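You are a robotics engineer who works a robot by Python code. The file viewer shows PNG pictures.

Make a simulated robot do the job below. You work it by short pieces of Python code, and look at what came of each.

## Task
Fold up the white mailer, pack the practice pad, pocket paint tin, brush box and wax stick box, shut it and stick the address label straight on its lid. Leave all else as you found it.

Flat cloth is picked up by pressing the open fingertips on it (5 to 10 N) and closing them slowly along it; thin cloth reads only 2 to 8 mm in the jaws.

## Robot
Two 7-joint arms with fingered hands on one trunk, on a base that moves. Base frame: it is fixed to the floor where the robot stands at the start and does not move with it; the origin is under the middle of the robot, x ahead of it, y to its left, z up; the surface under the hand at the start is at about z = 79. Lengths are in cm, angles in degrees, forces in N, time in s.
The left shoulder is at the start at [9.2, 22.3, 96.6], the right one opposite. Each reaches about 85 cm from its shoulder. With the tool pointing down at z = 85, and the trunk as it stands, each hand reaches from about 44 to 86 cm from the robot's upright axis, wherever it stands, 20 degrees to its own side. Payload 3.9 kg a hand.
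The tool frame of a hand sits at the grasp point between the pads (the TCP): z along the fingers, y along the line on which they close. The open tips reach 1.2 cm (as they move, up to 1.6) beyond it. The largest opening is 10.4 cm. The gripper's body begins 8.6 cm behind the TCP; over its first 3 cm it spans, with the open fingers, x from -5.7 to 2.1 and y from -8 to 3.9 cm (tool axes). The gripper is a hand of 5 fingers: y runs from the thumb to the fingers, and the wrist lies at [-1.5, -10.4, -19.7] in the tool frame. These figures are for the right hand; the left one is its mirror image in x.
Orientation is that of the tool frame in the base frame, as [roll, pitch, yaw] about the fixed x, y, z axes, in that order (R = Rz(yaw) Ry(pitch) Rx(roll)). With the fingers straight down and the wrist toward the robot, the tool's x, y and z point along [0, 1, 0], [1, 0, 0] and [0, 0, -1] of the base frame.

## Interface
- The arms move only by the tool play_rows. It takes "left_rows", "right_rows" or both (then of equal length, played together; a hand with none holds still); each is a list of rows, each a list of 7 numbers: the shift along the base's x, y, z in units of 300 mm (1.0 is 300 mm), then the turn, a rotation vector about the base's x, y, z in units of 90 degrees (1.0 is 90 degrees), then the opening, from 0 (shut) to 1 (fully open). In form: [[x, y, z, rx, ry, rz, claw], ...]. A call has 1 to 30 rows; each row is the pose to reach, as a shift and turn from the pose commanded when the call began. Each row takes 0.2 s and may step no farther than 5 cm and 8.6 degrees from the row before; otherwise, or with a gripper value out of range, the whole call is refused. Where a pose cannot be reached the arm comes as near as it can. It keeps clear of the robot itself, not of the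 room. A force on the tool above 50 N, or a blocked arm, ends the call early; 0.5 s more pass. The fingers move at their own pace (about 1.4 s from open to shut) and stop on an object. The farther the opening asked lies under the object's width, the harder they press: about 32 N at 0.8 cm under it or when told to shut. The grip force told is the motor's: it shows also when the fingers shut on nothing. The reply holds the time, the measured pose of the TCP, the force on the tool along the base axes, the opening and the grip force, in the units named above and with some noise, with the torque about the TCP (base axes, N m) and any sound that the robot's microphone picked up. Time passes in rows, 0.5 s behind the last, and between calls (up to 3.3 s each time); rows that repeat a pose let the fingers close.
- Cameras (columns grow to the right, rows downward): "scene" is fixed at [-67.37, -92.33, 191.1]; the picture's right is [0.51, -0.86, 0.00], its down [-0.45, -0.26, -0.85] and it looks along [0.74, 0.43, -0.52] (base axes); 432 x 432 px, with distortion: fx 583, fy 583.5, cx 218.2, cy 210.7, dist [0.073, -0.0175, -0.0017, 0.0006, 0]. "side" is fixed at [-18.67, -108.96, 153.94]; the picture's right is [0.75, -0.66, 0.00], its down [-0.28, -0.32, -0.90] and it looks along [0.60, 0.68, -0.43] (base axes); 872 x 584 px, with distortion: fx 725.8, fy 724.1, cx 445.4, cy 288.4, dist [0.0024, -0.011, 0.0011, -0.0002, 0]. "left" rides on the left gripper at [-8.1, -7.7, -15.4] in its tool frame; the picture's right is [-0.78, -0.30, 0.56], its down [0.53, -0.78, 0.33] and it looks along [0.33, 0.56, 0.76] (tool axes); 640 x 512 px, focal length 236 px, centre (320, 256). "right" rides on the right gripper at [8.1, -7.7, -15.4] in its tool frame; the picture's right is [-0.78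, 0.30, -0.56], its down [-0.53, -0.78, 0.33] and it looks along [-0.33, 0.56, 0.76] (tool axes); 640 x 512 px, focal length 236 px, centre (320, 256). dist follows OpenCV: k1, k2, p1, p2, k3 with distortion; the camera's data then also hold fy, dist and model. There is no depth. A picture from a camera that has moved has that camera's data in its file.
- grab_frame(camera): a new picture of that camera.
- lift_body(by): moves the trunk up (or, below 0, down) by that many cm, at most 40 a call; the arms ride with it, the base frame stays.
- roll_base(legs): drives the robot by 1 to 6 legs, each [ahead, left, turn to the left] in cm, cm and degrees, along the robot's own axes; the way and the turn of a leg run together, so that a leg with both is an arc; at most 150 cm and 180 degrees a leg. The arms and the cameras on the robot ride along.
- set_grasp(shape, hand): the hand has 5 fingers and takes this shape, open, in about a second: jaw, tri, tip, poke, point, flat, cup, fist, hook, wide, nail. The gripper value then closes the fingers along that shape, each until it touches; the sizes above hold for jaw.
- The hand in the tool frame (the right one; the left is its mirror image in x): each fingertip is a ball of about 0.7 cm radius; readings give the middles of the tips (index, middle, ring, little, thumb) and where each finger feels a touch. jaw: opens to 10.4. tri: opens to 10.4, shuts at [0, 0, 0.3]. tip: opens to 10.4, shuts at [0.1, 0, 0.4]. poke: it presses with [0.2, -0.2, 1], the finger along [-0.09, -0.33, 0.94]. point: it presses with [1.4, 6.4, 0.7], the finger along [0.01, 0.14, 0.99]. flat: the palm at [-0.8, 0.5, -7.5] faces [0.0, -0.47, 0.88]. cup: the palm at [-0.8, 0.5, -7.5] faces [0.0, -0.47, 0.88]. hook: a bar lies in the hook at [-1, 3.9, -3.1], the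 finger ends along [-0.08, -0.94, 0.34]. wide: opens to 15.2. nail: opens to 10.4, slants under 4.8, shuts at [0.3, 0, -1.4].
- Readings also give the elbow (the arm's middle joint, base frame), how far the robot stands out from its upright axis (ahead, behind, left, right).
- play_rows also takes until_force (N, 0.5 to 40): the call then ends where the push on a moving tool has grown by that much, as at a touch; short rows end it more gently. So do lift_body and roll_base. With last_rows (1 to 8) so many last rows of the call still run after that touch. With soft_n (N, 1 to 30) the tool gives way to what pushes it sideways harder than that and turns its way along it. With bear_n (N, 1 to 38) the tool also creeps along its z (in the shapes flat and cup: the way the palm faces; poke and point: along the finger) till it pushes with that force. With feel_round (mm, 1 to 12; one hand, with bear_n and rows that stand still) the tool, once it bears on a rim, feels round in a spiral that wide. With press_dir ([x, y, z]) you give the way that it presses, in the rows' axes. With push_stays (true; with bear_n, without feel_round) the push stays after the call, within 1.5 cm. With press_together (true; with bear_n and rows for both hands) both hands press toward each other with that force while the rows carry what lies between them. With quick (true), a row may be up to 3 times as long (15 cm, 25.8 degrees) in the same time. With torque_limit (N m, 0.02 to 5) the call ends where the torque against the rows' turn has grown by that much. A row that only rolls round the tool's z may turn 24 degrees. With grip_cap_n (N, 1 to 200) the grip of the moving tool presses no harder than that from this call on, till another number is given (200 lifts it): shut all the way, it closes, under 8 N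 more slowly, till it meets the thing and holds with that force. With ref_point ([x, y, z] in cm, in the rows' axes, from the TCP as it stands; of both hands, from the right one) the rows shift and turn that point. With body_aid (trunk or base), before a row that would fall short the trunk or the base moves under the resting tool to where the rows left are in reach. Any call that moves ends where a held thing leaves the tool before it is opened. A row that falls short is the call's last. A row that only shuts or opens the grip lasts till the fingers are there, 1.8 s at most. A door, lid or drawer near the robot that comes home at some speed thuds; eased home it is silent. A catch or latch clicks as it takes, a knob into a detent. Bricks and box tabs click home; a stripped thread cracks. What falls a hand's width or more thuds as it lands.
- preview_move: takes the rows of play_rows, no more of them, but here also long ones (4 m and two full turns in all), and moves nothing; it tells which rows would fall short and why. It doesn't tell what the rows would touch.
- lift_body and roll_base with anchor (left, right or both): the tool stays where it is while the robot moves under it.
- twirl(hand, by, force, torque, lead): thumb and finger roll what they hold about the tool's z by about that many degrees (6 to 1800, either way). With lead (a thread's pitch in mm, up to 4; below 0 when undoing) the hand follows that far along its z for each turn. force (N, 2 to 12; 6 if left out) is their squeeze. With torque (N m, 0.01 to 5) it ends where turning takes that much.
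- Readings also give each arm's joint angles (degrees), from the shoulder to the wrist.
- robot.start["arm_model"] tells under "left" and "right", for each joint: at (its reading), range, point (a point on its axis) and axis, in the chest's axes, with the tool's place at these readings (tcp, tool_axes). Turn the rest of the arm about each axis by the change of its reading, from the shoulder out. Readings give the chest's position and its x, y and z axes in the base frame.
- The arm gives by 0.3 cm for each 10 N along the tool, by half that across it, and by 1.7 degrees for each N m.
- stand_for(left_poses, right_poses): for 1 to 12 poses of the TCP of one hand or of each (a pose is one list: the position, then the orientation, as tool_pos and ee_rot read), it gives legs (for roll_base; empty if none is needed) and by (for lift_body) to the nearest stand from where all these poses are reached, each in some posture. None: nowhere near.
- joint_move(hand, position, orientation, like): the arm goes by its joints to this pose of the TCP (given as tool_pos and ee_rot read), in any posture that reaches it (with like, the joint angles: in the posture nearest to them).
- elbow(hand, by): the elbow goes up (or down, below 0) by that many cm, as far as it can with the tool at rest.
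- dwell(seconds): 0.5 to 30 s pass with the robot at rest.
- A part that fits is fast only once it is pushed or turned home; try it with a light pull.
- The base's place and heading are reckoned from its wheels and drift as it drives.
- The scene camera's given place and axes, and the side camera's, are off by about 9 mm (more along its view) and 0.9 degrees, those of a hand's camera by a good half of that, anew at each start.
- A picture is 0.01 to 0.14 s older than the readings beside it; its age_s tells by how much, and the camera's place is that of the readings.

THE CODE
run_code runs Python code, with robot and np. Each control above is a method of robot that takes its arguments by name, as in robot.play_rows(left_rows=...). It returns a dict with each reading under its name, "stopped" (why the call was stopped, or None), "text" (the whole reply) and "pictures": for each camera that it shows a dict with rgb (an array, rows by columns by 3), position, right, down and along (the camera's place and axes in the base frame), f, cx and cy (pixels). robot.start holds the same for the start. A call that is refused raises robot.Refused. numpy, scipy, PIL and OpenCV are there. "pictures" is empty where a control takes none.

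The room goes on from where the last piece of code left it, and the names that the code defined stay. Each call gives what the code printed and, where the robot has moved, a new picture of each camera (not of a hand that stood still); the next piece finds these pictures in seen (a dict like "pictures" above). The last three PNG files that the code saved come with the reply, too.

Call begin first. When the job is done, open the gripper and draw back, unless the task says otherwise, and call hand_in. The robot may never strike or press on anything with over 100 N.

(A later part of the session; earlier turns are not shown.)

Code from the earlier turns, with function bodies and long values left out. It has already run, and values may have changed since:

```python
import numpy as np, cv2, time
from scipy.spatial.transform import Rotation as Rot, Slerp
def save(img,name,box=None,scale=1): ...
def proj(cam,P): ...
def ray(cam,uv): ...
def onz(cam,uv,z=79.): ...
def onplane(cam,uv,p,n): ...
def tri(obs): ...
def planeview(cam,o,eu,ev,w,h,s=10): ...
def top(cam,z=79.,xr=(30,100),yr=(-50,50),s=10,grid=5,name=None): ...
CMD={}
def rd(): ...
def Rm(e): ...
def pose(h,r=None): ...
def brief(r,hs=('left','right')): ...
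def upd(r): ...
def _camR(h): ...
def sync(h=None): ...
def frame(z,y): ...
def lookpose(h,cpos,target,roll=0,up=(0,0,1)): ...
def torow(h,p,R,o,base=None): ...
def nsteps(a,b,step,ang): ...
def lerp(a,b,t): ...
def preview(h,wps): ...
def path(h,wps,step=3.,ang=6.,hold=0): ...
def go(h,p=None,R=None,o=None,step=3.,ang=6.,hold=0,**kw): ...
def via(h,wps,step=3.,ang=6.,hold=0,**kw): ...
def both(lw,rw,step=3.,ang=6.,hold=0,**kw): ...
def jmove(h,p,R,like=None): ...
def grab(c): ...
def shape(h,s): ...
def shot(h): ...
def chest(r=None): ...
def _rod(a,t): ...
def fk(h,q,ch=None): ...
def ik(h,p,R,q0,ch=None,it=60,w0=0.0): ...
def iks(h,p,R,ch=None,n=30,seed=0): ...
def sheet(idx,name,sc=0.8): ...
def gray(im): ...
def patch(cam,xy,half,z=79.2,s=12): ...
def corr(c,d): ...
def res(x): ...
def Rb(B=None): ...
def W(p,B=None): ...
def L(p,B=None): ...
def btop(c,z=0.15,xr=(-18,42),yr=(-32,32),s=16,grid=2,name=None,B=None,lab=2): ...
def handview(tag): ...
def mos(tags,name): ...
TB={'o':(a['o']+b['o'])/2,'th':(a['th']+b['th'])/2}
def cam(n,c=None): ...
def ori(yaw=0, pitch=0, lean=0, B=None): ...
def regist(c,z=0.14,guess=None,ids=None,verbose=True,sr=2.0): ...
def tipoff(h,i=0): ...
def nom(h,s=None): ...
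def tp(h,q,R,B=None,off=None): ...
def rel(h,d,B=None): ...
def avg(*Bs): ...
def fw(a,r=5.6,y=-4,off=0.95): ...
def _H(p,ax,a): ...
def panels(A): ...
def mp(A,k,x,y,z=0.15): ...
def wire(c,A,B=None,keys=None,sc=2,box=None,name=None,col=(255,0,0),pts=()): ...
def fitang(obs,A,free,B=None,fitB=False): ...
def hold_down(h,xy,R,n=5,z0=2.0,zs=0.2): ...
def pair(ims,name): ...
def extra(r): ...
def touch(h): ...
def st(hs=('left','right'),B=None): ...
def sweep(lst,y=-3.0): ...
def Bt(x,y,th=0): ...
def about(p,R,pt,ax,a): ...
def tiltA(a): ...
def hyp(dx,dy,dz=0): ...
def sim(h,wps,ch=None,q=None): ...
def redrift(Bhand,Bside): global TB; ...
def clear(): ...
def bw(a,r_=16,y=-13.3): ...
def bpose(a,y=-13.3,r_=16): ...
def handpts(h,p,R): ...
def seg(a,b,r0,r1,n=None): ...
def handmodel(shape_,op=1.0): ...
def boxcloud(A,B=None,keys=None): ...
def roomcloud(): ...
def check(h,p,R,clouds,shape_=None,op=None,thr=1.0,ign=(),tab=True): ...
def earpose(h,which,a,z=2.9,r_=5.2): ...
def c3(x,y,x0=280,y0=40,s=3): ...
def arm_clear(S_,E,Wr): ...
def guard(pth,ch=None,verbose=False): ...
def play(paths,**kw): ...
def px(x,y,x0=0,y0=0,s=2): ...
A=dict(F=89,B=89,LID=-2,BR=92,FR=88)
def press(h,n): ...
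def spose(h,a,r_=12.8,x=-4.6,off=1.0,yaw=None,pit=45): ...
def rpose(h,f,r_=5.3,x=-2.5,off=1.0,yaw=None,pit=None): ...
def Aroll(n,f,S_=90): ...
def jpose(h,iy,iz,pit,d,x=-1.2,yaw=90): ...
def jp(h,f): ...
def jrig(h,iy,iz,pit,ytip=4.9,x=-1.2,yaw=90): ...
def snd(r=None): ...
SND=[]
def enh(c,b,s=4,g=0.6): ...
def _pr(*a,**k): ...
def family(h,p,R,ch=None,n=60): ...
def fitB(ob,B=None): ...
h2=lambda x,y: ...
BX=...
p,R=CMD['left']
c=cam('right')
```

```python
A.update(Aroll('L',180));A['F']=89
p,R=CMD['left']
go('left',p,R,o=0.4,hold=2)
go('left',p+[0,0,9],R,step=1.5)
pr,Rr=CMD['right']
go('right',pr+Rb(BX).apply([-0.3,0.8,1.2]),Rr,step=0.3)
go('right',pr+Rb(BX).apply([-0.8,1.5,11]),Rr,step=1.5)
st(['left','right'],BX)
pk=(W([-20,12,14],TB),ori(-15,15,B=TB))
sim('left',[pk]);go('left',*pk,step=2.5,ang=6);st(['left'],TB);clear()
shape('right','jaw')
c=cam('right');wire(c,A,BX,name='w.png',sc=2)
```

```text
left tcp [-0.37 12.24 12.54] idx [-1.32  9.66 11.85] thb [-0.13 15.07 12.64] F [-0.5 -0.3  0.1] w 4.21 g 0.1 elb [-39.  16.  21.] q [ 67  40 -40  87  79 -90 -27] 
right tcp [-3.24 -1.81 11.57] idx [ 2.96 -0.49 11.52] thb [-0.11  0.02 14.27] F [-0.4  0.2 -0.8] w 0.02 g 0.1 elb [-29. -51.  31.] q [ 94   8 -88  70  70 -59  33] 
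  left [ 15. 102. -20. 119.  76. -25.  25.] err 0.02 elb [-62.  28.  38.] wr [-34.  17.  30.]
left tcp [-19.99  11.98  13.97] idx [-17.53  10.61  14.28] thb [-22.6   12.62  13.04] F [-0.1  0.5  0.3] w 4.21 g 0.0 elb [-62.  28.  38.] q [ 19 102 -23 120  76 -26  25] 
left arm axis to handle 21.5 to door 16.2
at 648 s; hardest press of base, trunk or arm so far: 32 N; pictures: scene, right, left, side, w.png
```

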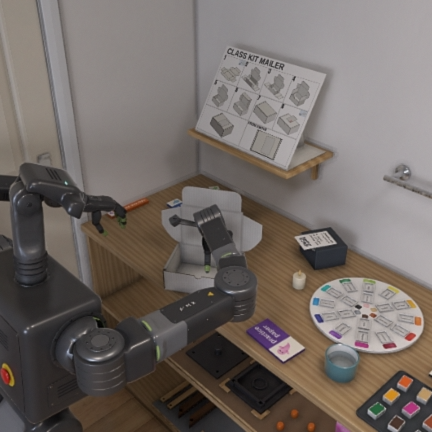

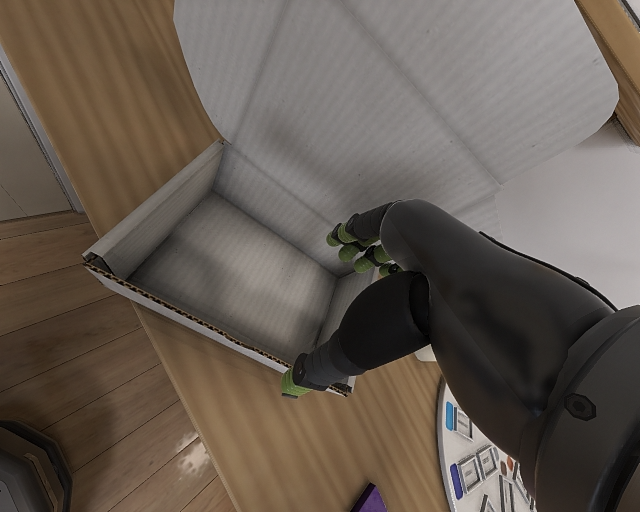

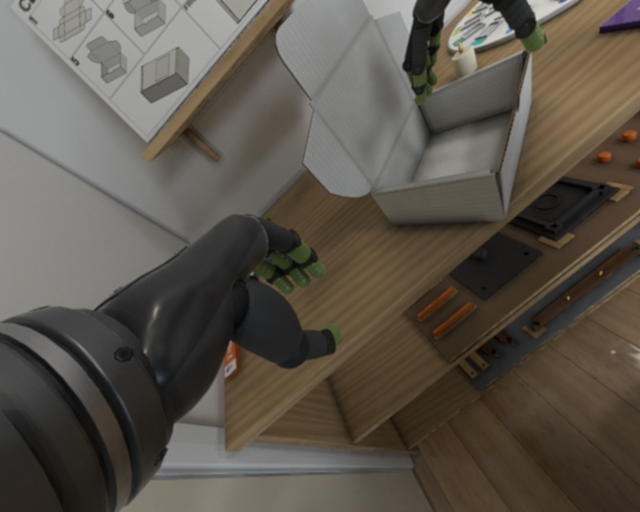

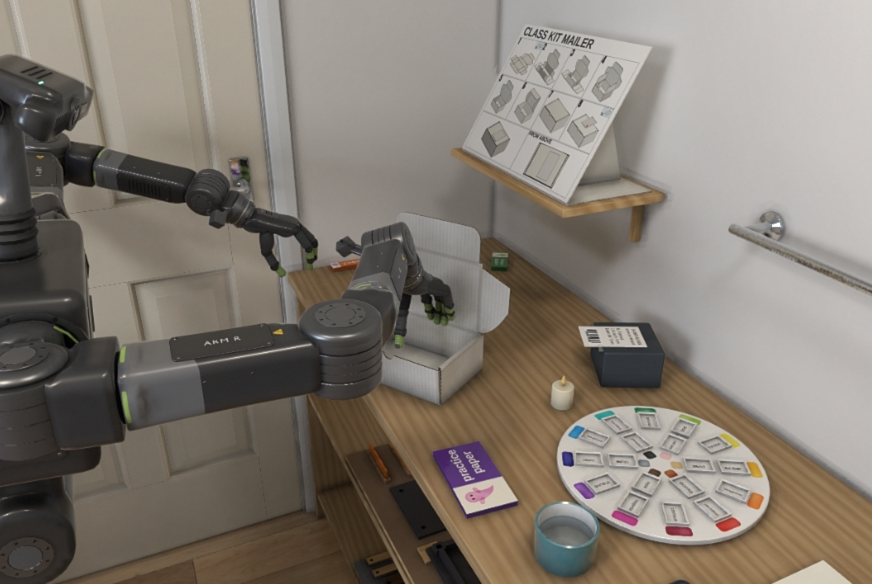

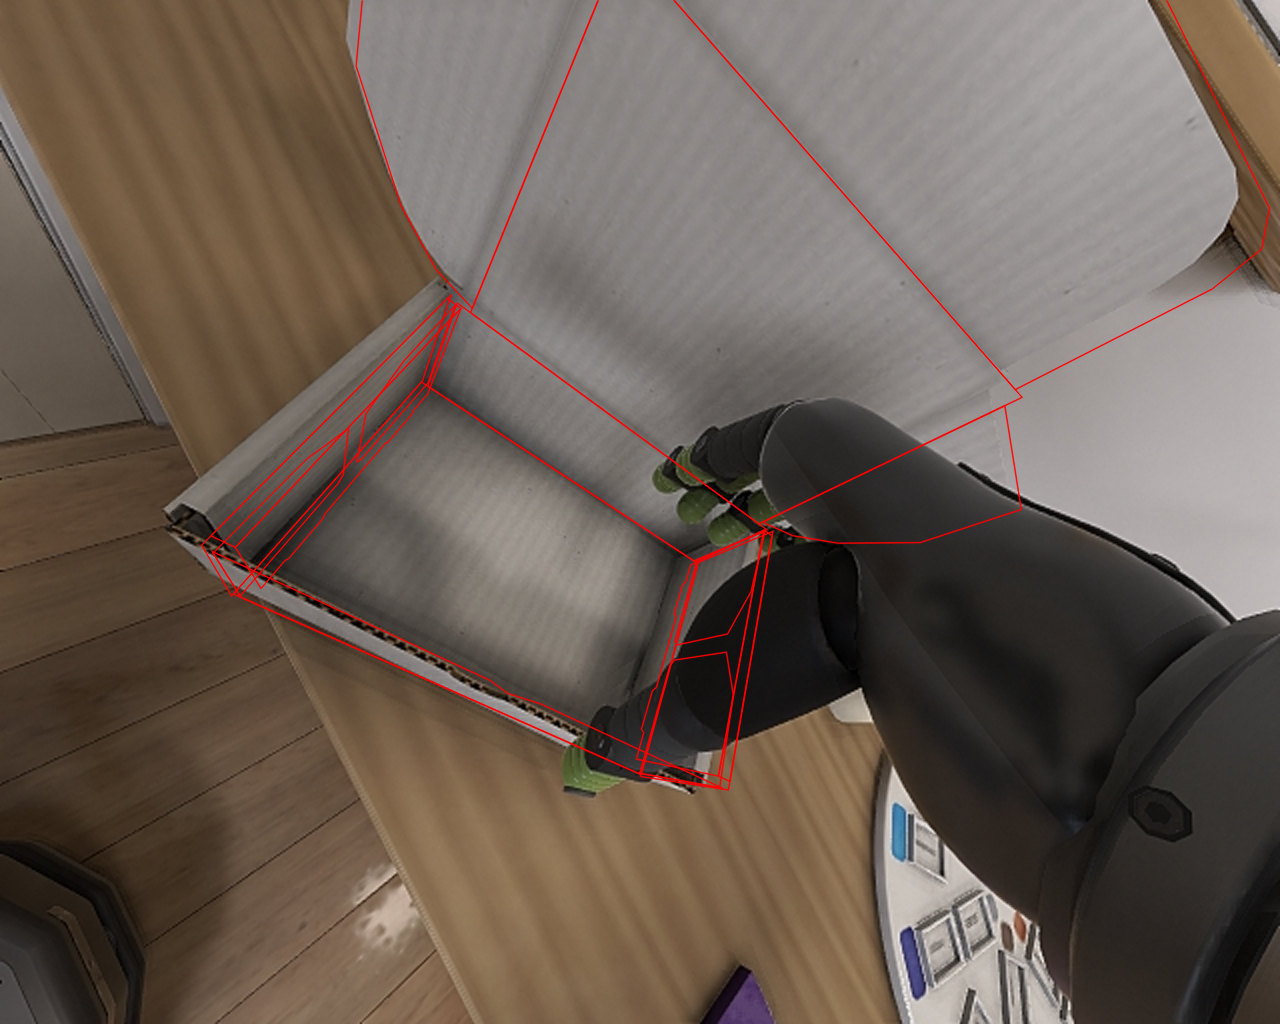

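```python
BX=fitB([(c,h2(165,512),(-7.35,11.0,7.45)),(c,h2(440,280),(7.2,11.0,7.45)),(c,h2(692,793),(-7.35,-10.6,7.2)),(c,h2(425,383),(6.95,10.1,0.2))])
def movebox(tgt,h='right',gy=-2,over=3):
    global BX
    gp=np.array([-7.3,gy,4.5])
    via(h,[(W([-7.3,gy,11.5],BX),ori(0,0),0.4)],step=2)
    go(h,W(gp,BX),ori(0,0),step=1.5)
    go(h,W(gp,BX),ori(0,0),o=0,hold=8,grip_cap_n=15)
    st([h],BX)
    b0=np.array([*L(BX['o'],TB)[:2],BX['th']-TB['th']]);b1=np.array(tgt,float)
    b1[2]+=over*np.sign(b1[2]-b0[2])
    wps=[]
    for t in np.linspace(0,1,6)[1:]:
        b=b0+(b1-b0)*t;Bn=Bt(*b);wps.append((W(gp+[0,0,0.1],Bn),ori(0,0,B=Bn),0))
    via(h,wps,step=0.8,ang=2.5)
    p,R=CMD[h]
    go(h,p,R,o=0.4,hold=5)
    go(h,p+[0,0,9],R,step=2)
    BX=Bt(*tgt);st([h],BX)
movebox((-4,-12,0))
c=cam('right');wire(c,A,BX,name='w.png',sc=2)
```

```text
shift [-0.14  0.92 -2.61] res [-1.4 -0.   0.7  0.4  1.6 -0.3  0.5 -0.7]
table [ -4.81 -13.69   0.  ] 31.8
right tcp [-6.97 -2.01  5.18] idx [-6.59 -1.5   4.88] thb [-7.86 -1.98  4.96] F [0.1 0.  0.1] w 0.14 g 14.5 elb [-30. -54.  28.] q [ 90  13 -94  84  57 -56  49] touch: [[0.52, -0.11, 0.24], [-1.07, -0.21, 0.35], [-2.66, -0.32, -0.04], -, [0.04, -0.4, 0.15]]
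right tcp [-7.15 -1.45 14.27] idx [-4.32 -0.94 13.87] thb [-10.06  -1.36  13.89] F [ 1.  -0.1 -0.4] w 4.13 g 0.1 elb [-29. -44.  32.] q [ 97  -4 -87  75  52 -87  82]
at 662 s; hardest press of base, trunk or arm so far: 32 N; pictures: scene, right, side, w.png
```

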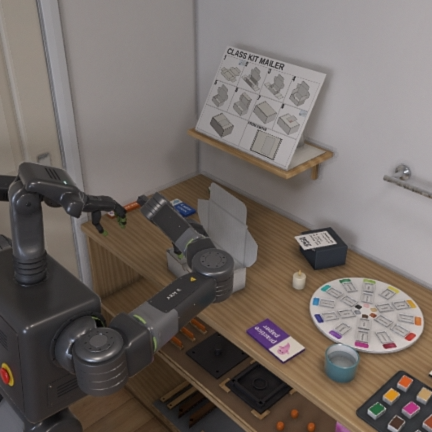

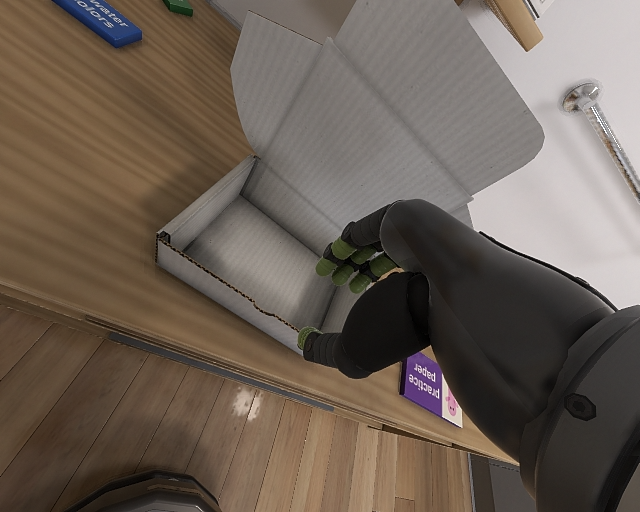

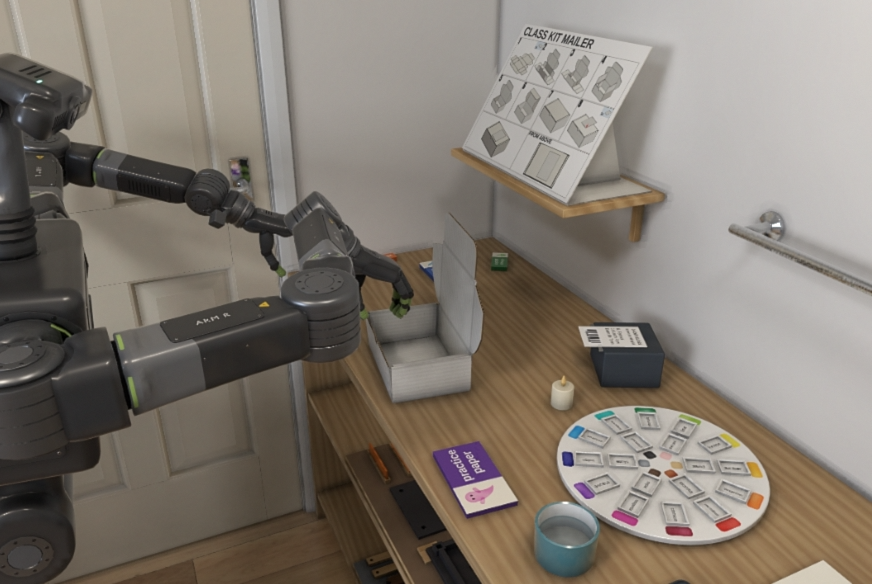

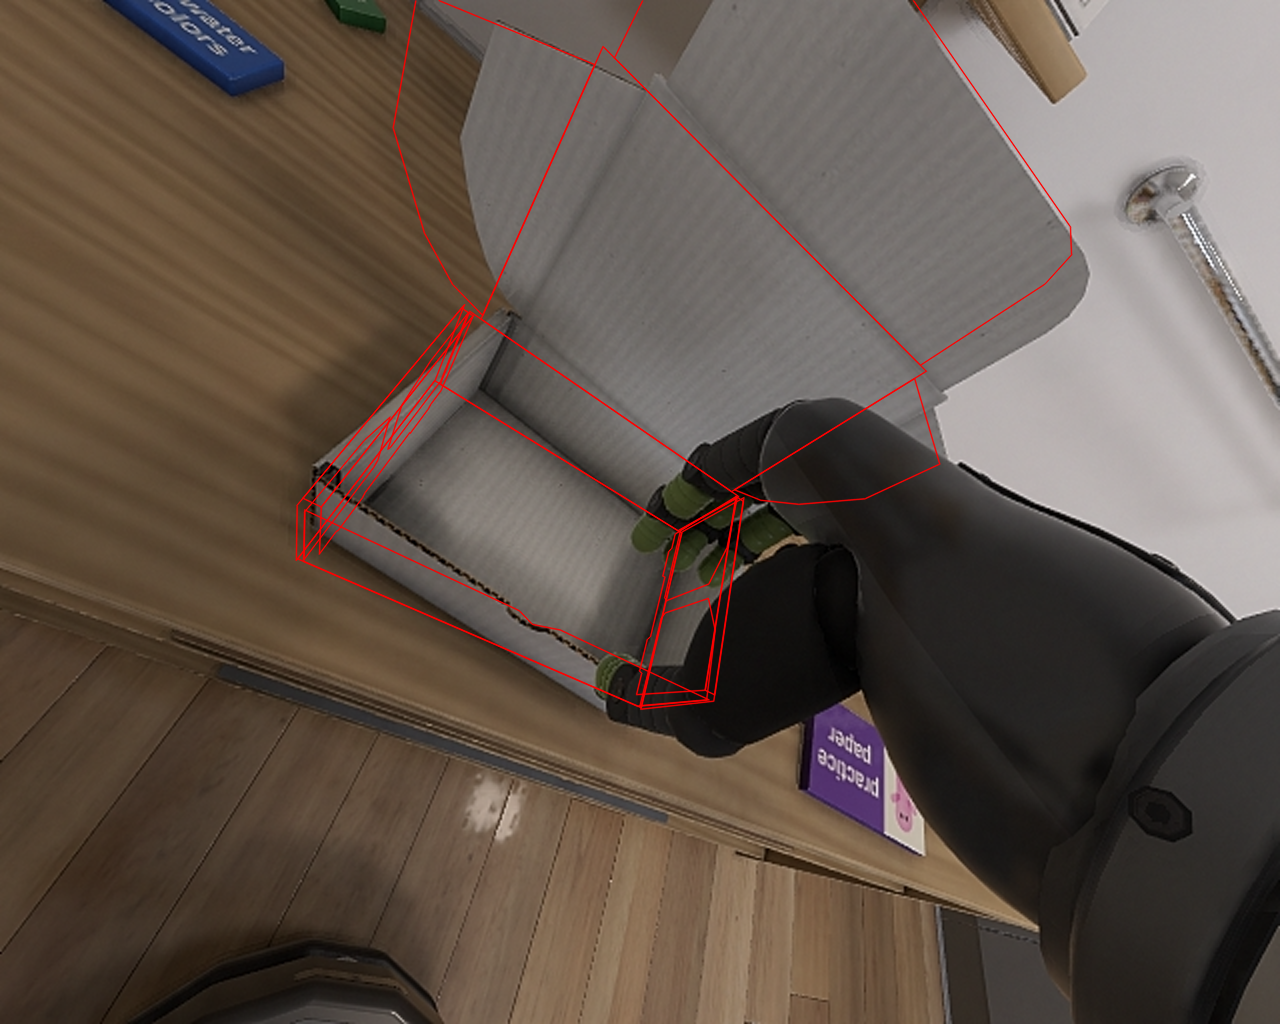

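```python
BX=fitB([(c,h2(312,467),(-7.35,11.0,7.45)),(c,h2(508,311),(7.2,11.0,7.45)),(c,h2(480,388),(6.95,10.1,0.2)),(c,h2(311,525),(-7.35,11,0.1)),(c,h2(507,607),(-7.3,1.1,7.2)),(c,h2(548,632),(-7.3,-1.1,7.2))])
wire(c,A,BX,name='w.png',sc=2)
cA=c
w=(W([-14,-50,13],TB),ori(0,5,B=TB),1.0)
sim('right',[(W([-16,-30,14],TB),ori(0,5,B=TB)),w[:2]])
via('right',[(W([-16,-30,14],TB),ori(0,5,B=TB),1.0),w],step=2.5)
st(['right'],TB)
cB=cam('right');save(cB['rgb'],'r.png',(60,60,460,400),3)
```

```text
shift [-0.26 -0.74 -9.89] res [ 0.3 -0.5 -0.4  0.7  0.6  2.4 -1.4  1.7  1.  -1.1 -0.7 -0.5]
table [ -4.26 -12.74   0.  ] -9.9
  right [ 96.  27. -88. 113.  49. -89.  86.] err 0.01 elb [-32. -62.  32.] wr [-28. -31.  33.]
  right [ 94.  60. -87. 117.  53. -70.  64.] err 0.01 elb [-44. -76.  31.] wr [-26. -52.  32.]
right tcp [-13.59 -49.61  13.65] idx [ -7.79 -49.    14.1 ] thb [-19.54 -49.71  12.72] F [-0.  -0.5  1.1] w 9.7 g 0.1 elb [-44. -76.  31.] q [ 96  60 -89 118  52 -69  65]
at 668 s; hardest press of base, trunk or arm so far: 32 N; pictures: scene, right, side, w.png, r.png
```

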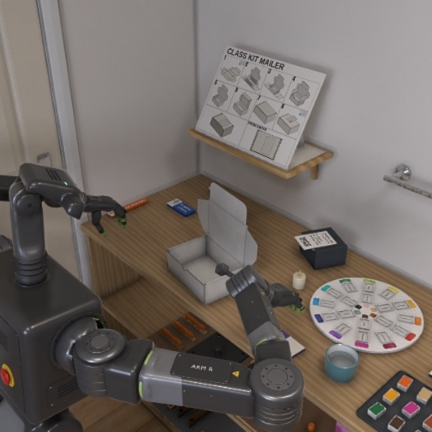

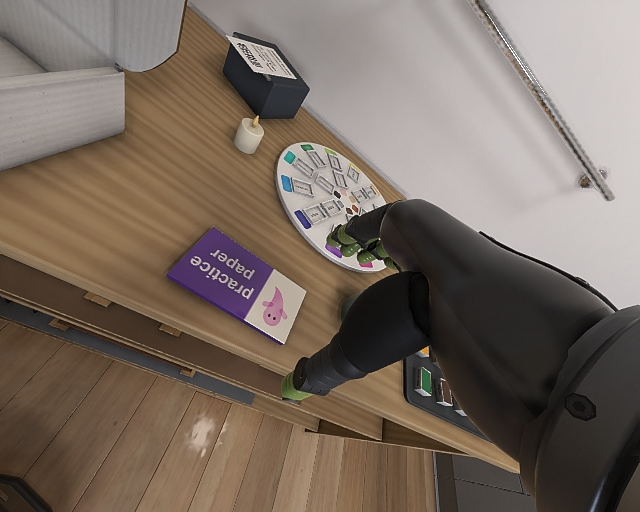

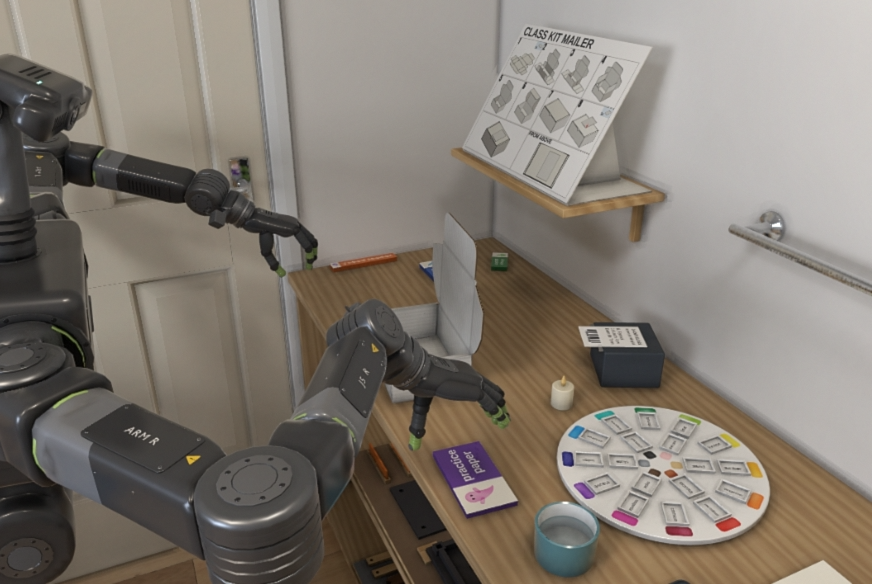

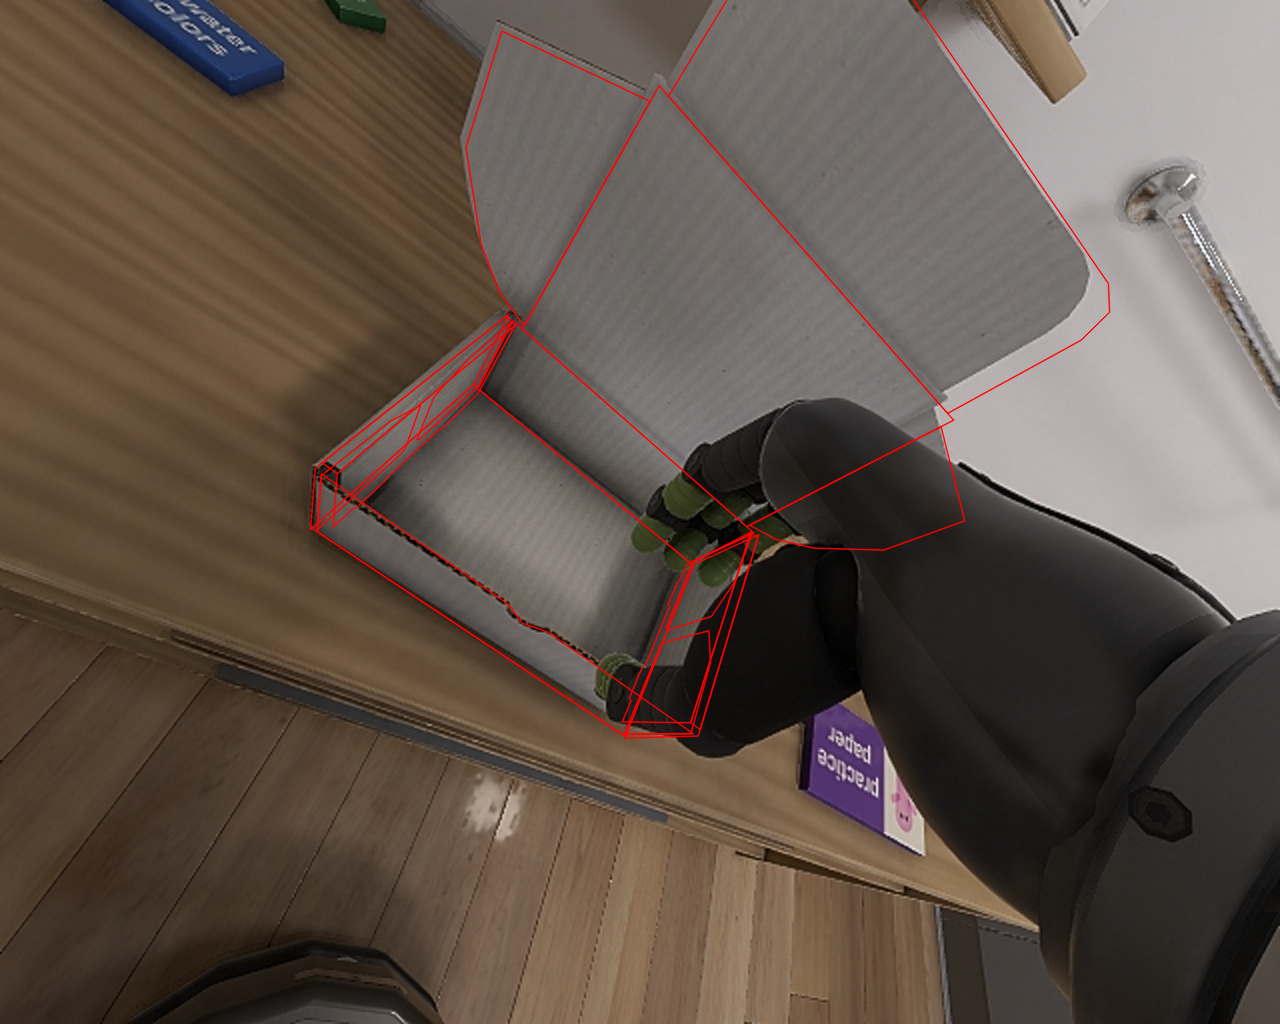

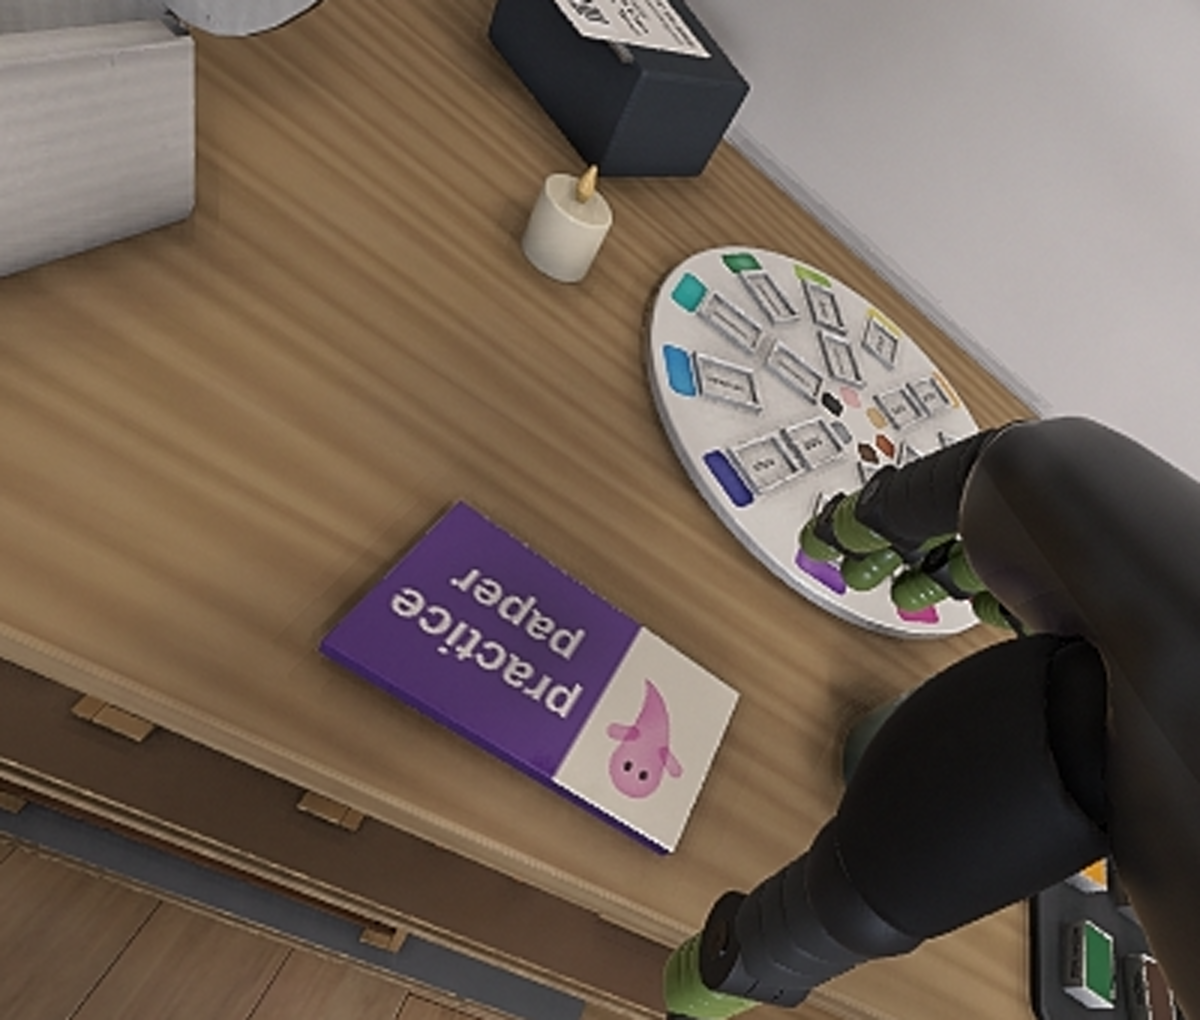

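```python
def cp(x,y,x0=60,y0=60,s=3): return (x0+(x+0.5)/s-0.5,y0+(y+0.5)/s-0.5)
for nm,a,b in [('FL',cp(321,646),h2(807,790)),('FR',cp(675,851),h2(923,855))]:
    t=tri([(cB,a),(cA,b)]);print(nm,L(t[0] if isinstance(t,tuple) else t,TB))
for z in (0.9,1.2):
    P4=np.array([L(onz(cB,cp(*u),79+z),TB) for u in [(321,646),(461,501),(740,693),(675,851)]]);print(P4,P4.mean(0))
print('bottom FR',L(onz(cB,cp(667,856),79),TB))
print('box corner',L(onz(cB,cp(194,212),79),BX))
cs=cam('side')
print([L(onz(cs,u,80),TB) for u in [(433,452),(478,441),(518,501),(467,516)]])
```

```text
FL [-12.07 -38.76   0.63]
FR [-13.22 -53.46   0.72]
[[-12.13 -38.8    0.9 ]
 [ -4.06 -39.42   0.9 ]
 [ -5.25 -54.05   0.9 ]
 [-13.15 -53.42   0.9 ]] [ -8.65 -46.42   0.9 ]
[[-12.25 -38.85   1.2 ]
 [ -4.27 -39.45   1.2 ]
 [ -5.45 -53.92   1.2 ]
 [-13.26 -53.3    1.2 ]] [ -8.81 -46.38   1.2 ]
bottom FR [-13.14 -53.54   0.  ]
box corner [  8.29 -10.5    0.  ]
[array([-11.98, -38.92,   1.  ]), array([ -4.21, -39.41,   1.  ]), array([ -5.36, -54.23,   1.  ]), array([-13.42, -53.84,   1.  ])]
at 670 s; hardest press of base, trunk or arm so far: 32 N; pictures: none, as the robot has not moved
```

```python
BX=fitB([(cA,h2(312,467),(-7.35,11.0,7.45)),(cA,h2(508,311),(7.2,11.0,7.45)),(cA,h2(480,388),(6.95,10.1,0.2)),(cA,h2(311,525),(-7.35,11,0.1)),(cA,h2(507,607),(-7.3,1.1,7.2)),(cA,h2(548,632),(-7.3,-1.1,7.2)),(cB,cp(194,212),(7.2,-11.0,0.1)),(cB,cp(192,38),(7.2,-11.0,7.4))])
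PB=Bt(-8.6,-46.45,-4.0)
R=ori(0,0,B=PB)
go('right',W([0,0.6,5],PB),R,o=1.0,step=2,hold=2)
st(['right'],PB)
go('right',W([0,0.6,2],PB),R,step=1)
go('right',W([0,0.6,0.6],PB),R,step=0.25,until_force=2.5)
st(['right'],PB);print(rd()['right_fingertips'])
```

```text
shift [0.23 0.07 0.98] res [ 1.3 -0.3 -1.6 -0.6 -0.3  1.3 -0.6  1.7  2.6 -2.6  1.  -2.3 -2.9  2.7 -3.2  2.2]
table [ -4.03 -12.71   0.  ] -8.9
right tcp [0.27 0.96 5.74] idx [6.09 1.59 5.7 ] thb [-5.73  0.84  5.31] F [ 0.8  0.4 -0.4] w 9.7 g 0.0 elb [-37. -71.  28.] q [ 88  45 -91 101  47 -68  69] 
right tcp [0.19 1.   1.38] idx [6.01 1.61 1.35] thb [-5.82  0.88  0.94] F [-0.4 -0.3 -0.9] w 9.7 g 0.1 elb [-37. -71.  26.] q [ 84  44 -93  99  42 -64  72] 
[[0.58, 5.82, 0.25], [-1.08, 6.0, 0.46], [-2.77, 6.04, -0.04], [-4.29, 5.7, -1.9], [-0.08, -6.02, 0.22]]
at 677 s; hardest press of base, trunk or arm so far: 32 N; pictures: scene, right, side
```

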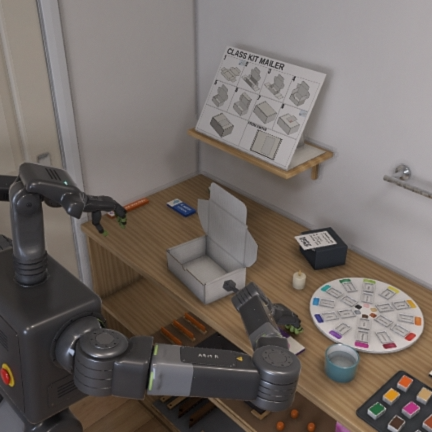

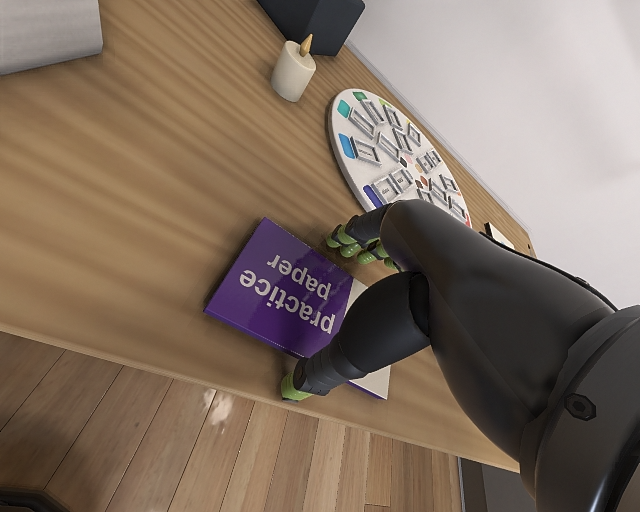

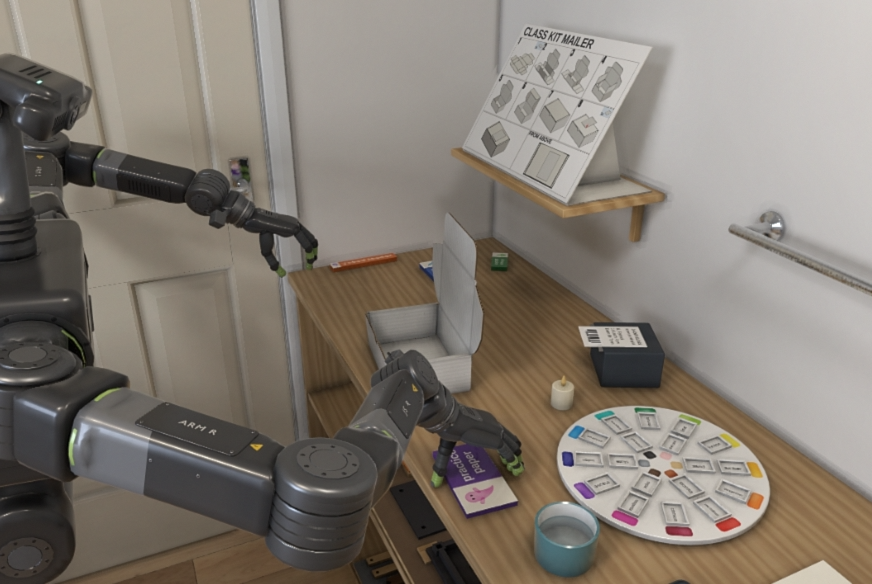

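```python
def resync(n=3):
    ps={h:[] for h in('left','right')};Rs={h:[] for h in('left','right')}
    for i in range(n):
        r=robot.dwell(seconds=0.5);upd(r)
        for h in ps:
            p,R=pose(h);ps[h].append(p);Rs[h].append(R)
    for h in ps:
        p=np.mean(ps[h],0);R=Rot.concatenate(Rs[h]).mean()
        print(h,'resync',(p-CMD[h][0]).round(2),np.degrees((R*CMD[h][1].inv()).as_rotvec()).round(1))
        CMD[h]=(p,R)
resync()
R=ori(0,0,B=PB)
go('right',W([0,0.6,1.7],PB),R,step=0.3,hold=2);st(['right'],PB)
go('right',W([0,0.6,0.6],PB),R,step=0.15,until_force=2.5)
st(['right'],PB);print(rd()['right_fingertips'])
```

```text
left resync [ 0.02 -0.04  0.11] [ 0.1 -0.1  0.1]
right resync [0.32 0.31 0.78] [-0.5 -2.1  0.3]
right tcp [0.12 0.52 1.51] idx [5.94 1.08 1.24] thb [-5.9   0.46  1.31] F [-0.2 -0.3 -0.6] w 9.7 g 0.1 elb [-38. -70.  27.] q [ 85  44 -93  99  46 -65  70] 
right tcp [-0.    0.51  1.07] idx [5.82 1.07 0.81] thb [-6.02  0.44  0.86] F [-0.2 -0.5  0.4] w 9.69 g 0.0 elb [-38. -70.  26.] q [ 84  44 -93  98  45 -64  71] touch: [-, [-0.84, 6.21, 1.06], -, -, -]
STOPPED: stopped in row 6 (right hand): the force on the tool changed by as much as was asked; the commanded pose now l
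[[0.58, 5.82, 0.25], [-1.08, 6.0, 0.46], [-2.77, 6.04, -0.04], [-4.29, 5.7, -1.9], [-0.08, -6.02, 0.22]]
at 684 s; hardest press of base, trunk or arm so far: 32 N; pictures: scene, right, side
```

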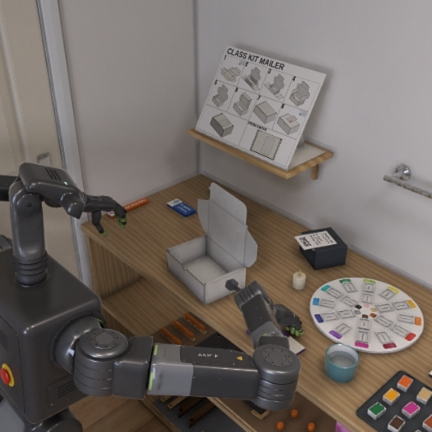

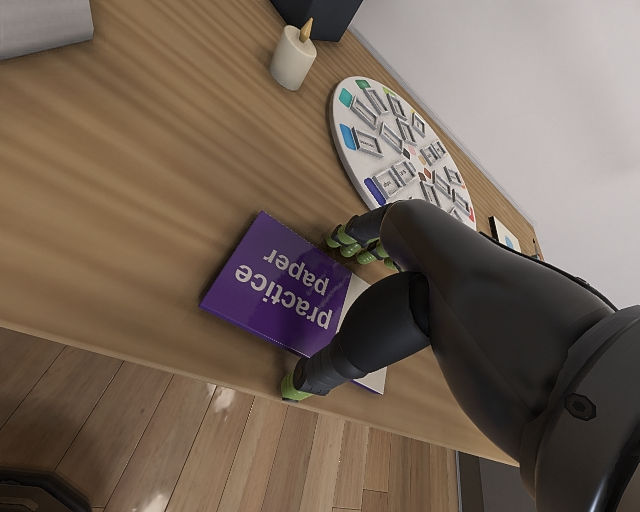

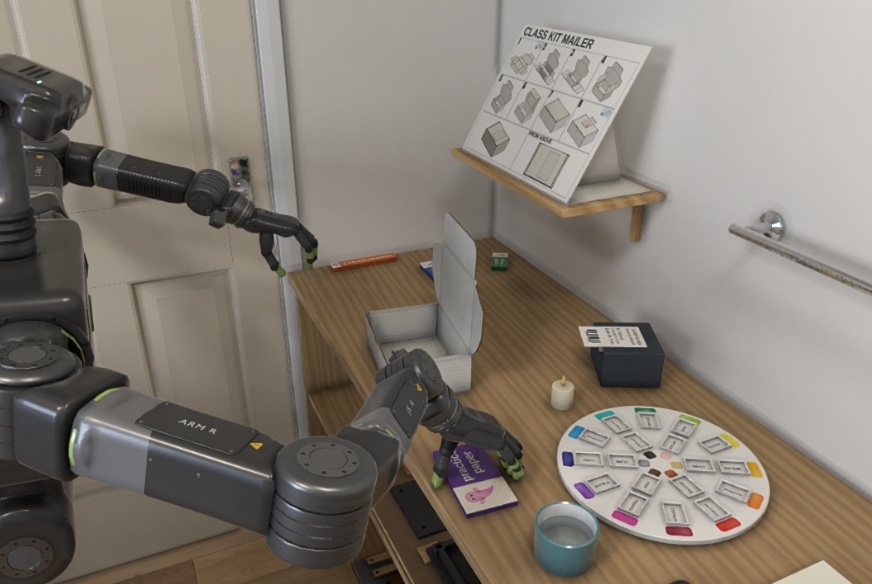

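```python
p,R=CMD['right']
go('right',p,R,o=0.0,hold=8,grip_cap_n=10)
st(['right'],PB);print(rd()['right_fingertips'])
go('right',p+[0,0,3],R,step=0.5,hold=3)
st(['right'],PB);print(rd()['right_fingertips'])
```

```text
right tcp [0.01 0.52 1.12] idx [4.49 1.09 0.79] thb [-4.51  0.7   0.83] F [-0.1  0.1  1.3] w 7.45 g 10.0 elb [-38. -70.  26.] q [ 84  44 -93  98  45 -64  71] touch: [[0.55, 4.03, 0.42], [-0.93, 4.18, 0.63], [-2.83, 3.97, 0.16], -, [0.07, -3.98, 0.27]]
[[0.59, 4.48, 0.34], [-1.15, 4.45, 0.38], [-2.81, 4.4, 0.02], [-4.29, 4.09, -1.24], [0.17, -4.52, 0.28]]
right tcp [-0.01  0.47  4.21] idx [4.47 1.04 3.85] thb [-4.52  0.48  3.95] F [ 0.  -0.  -0.9] w 7.46 g 9.9 elb [-38. -70.  28.] q [ 87  45 -91 100  48 -67  69] touch: [[0.55, 3.98, 0.45], [-1.05, 3.94, 0.45], [-2.81, 3.99, 0.42], -, [-0.11, -4.02, 0.29]]
[[0.59, 4.48, 0.34], [-1.15, 4.45, 0.38], [-2.81, 4.4, 0.02], [-4.29, 4.09, -1.24], [-0.01, -4.51, 0.28]]
at 691 s; hardest press of base, trunk or arm so far: 32 N; pictures: scene, right, side
```

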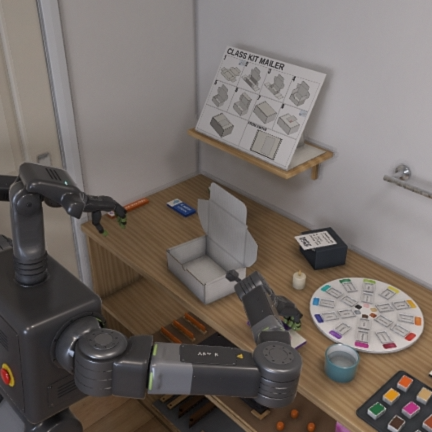

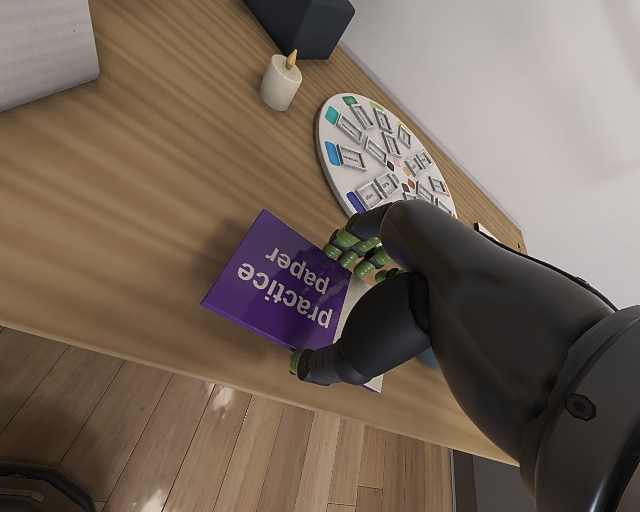

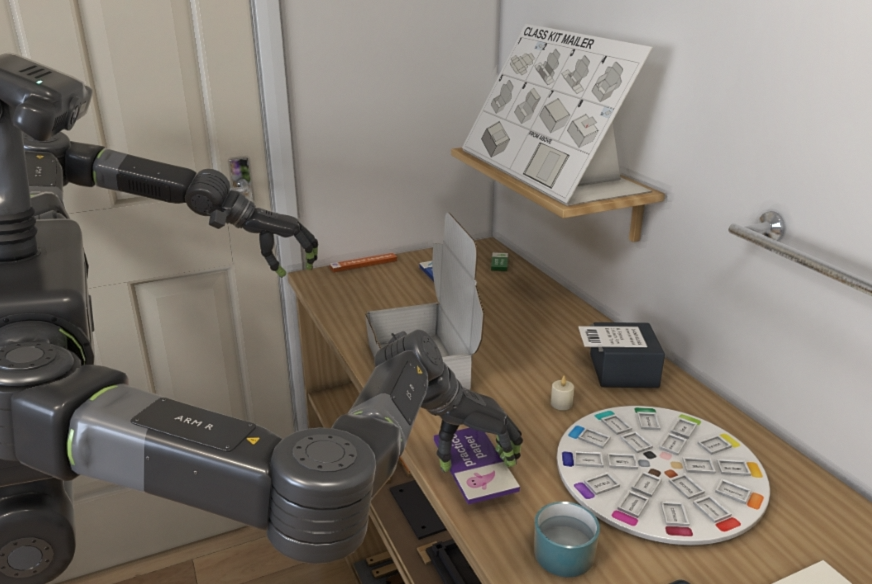

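```python
cl=boxcloud(A)
for x in (-0.8,-0.3,0.2):
    for z in (1.3,6,11):
        print(x,z,check('right',W([x,0.6,z],BX),ori(0,0),cl,op=0.82,thr=0.9,ign=('base',),tab=False))
go('right',p+[0,0,11],R,step=1.5)
wps=[(W([-3,-22,12],BX),ori(2,0),0),(W([-1.0,0.5,11.5],BX),ori(0,0),0)]
via('right',wps,step=1.5,hold=2)
st(['right'],BX)
c=cam('right');wire(c,A,BX,name='w.png',sc=2,keys=['F','B','IL','IR','TL','TR','LID'])
```

```text
-0.8 1.3 ['ttip-F 0.9']
-0.8 6 []
-0.8 11 []
-0.3 1.3 []
-0.3 6 []
-0.3 11 []
0.2 1.3 ['idx-B 0.8', 'oth-B 0.8']
0.2 6 ['idx-LID 0.9', 'oth-LID 0.9']
0.2 11 []
right tcp [-1.    0.54 11.58] idx [ 3.47  1.16 11.23] thb [-5.5   0.58 11.34] F [ 0.   0.4 -0.8] w 7.54 g 9.9 elb [-31. -39.  31.] q [ 94 -15 -88  48  52 -80  75] touch: [[0.62, 4.07, 0.38], [-1.13, 4.0, 0.34], [-2.75, 3.95, 0.31], -, [0.1, -4.02, 0.29]]
at 699 s; hardest press of base, trunk or arm so far: 32 N; pictures: scene, right, side, w.png
```

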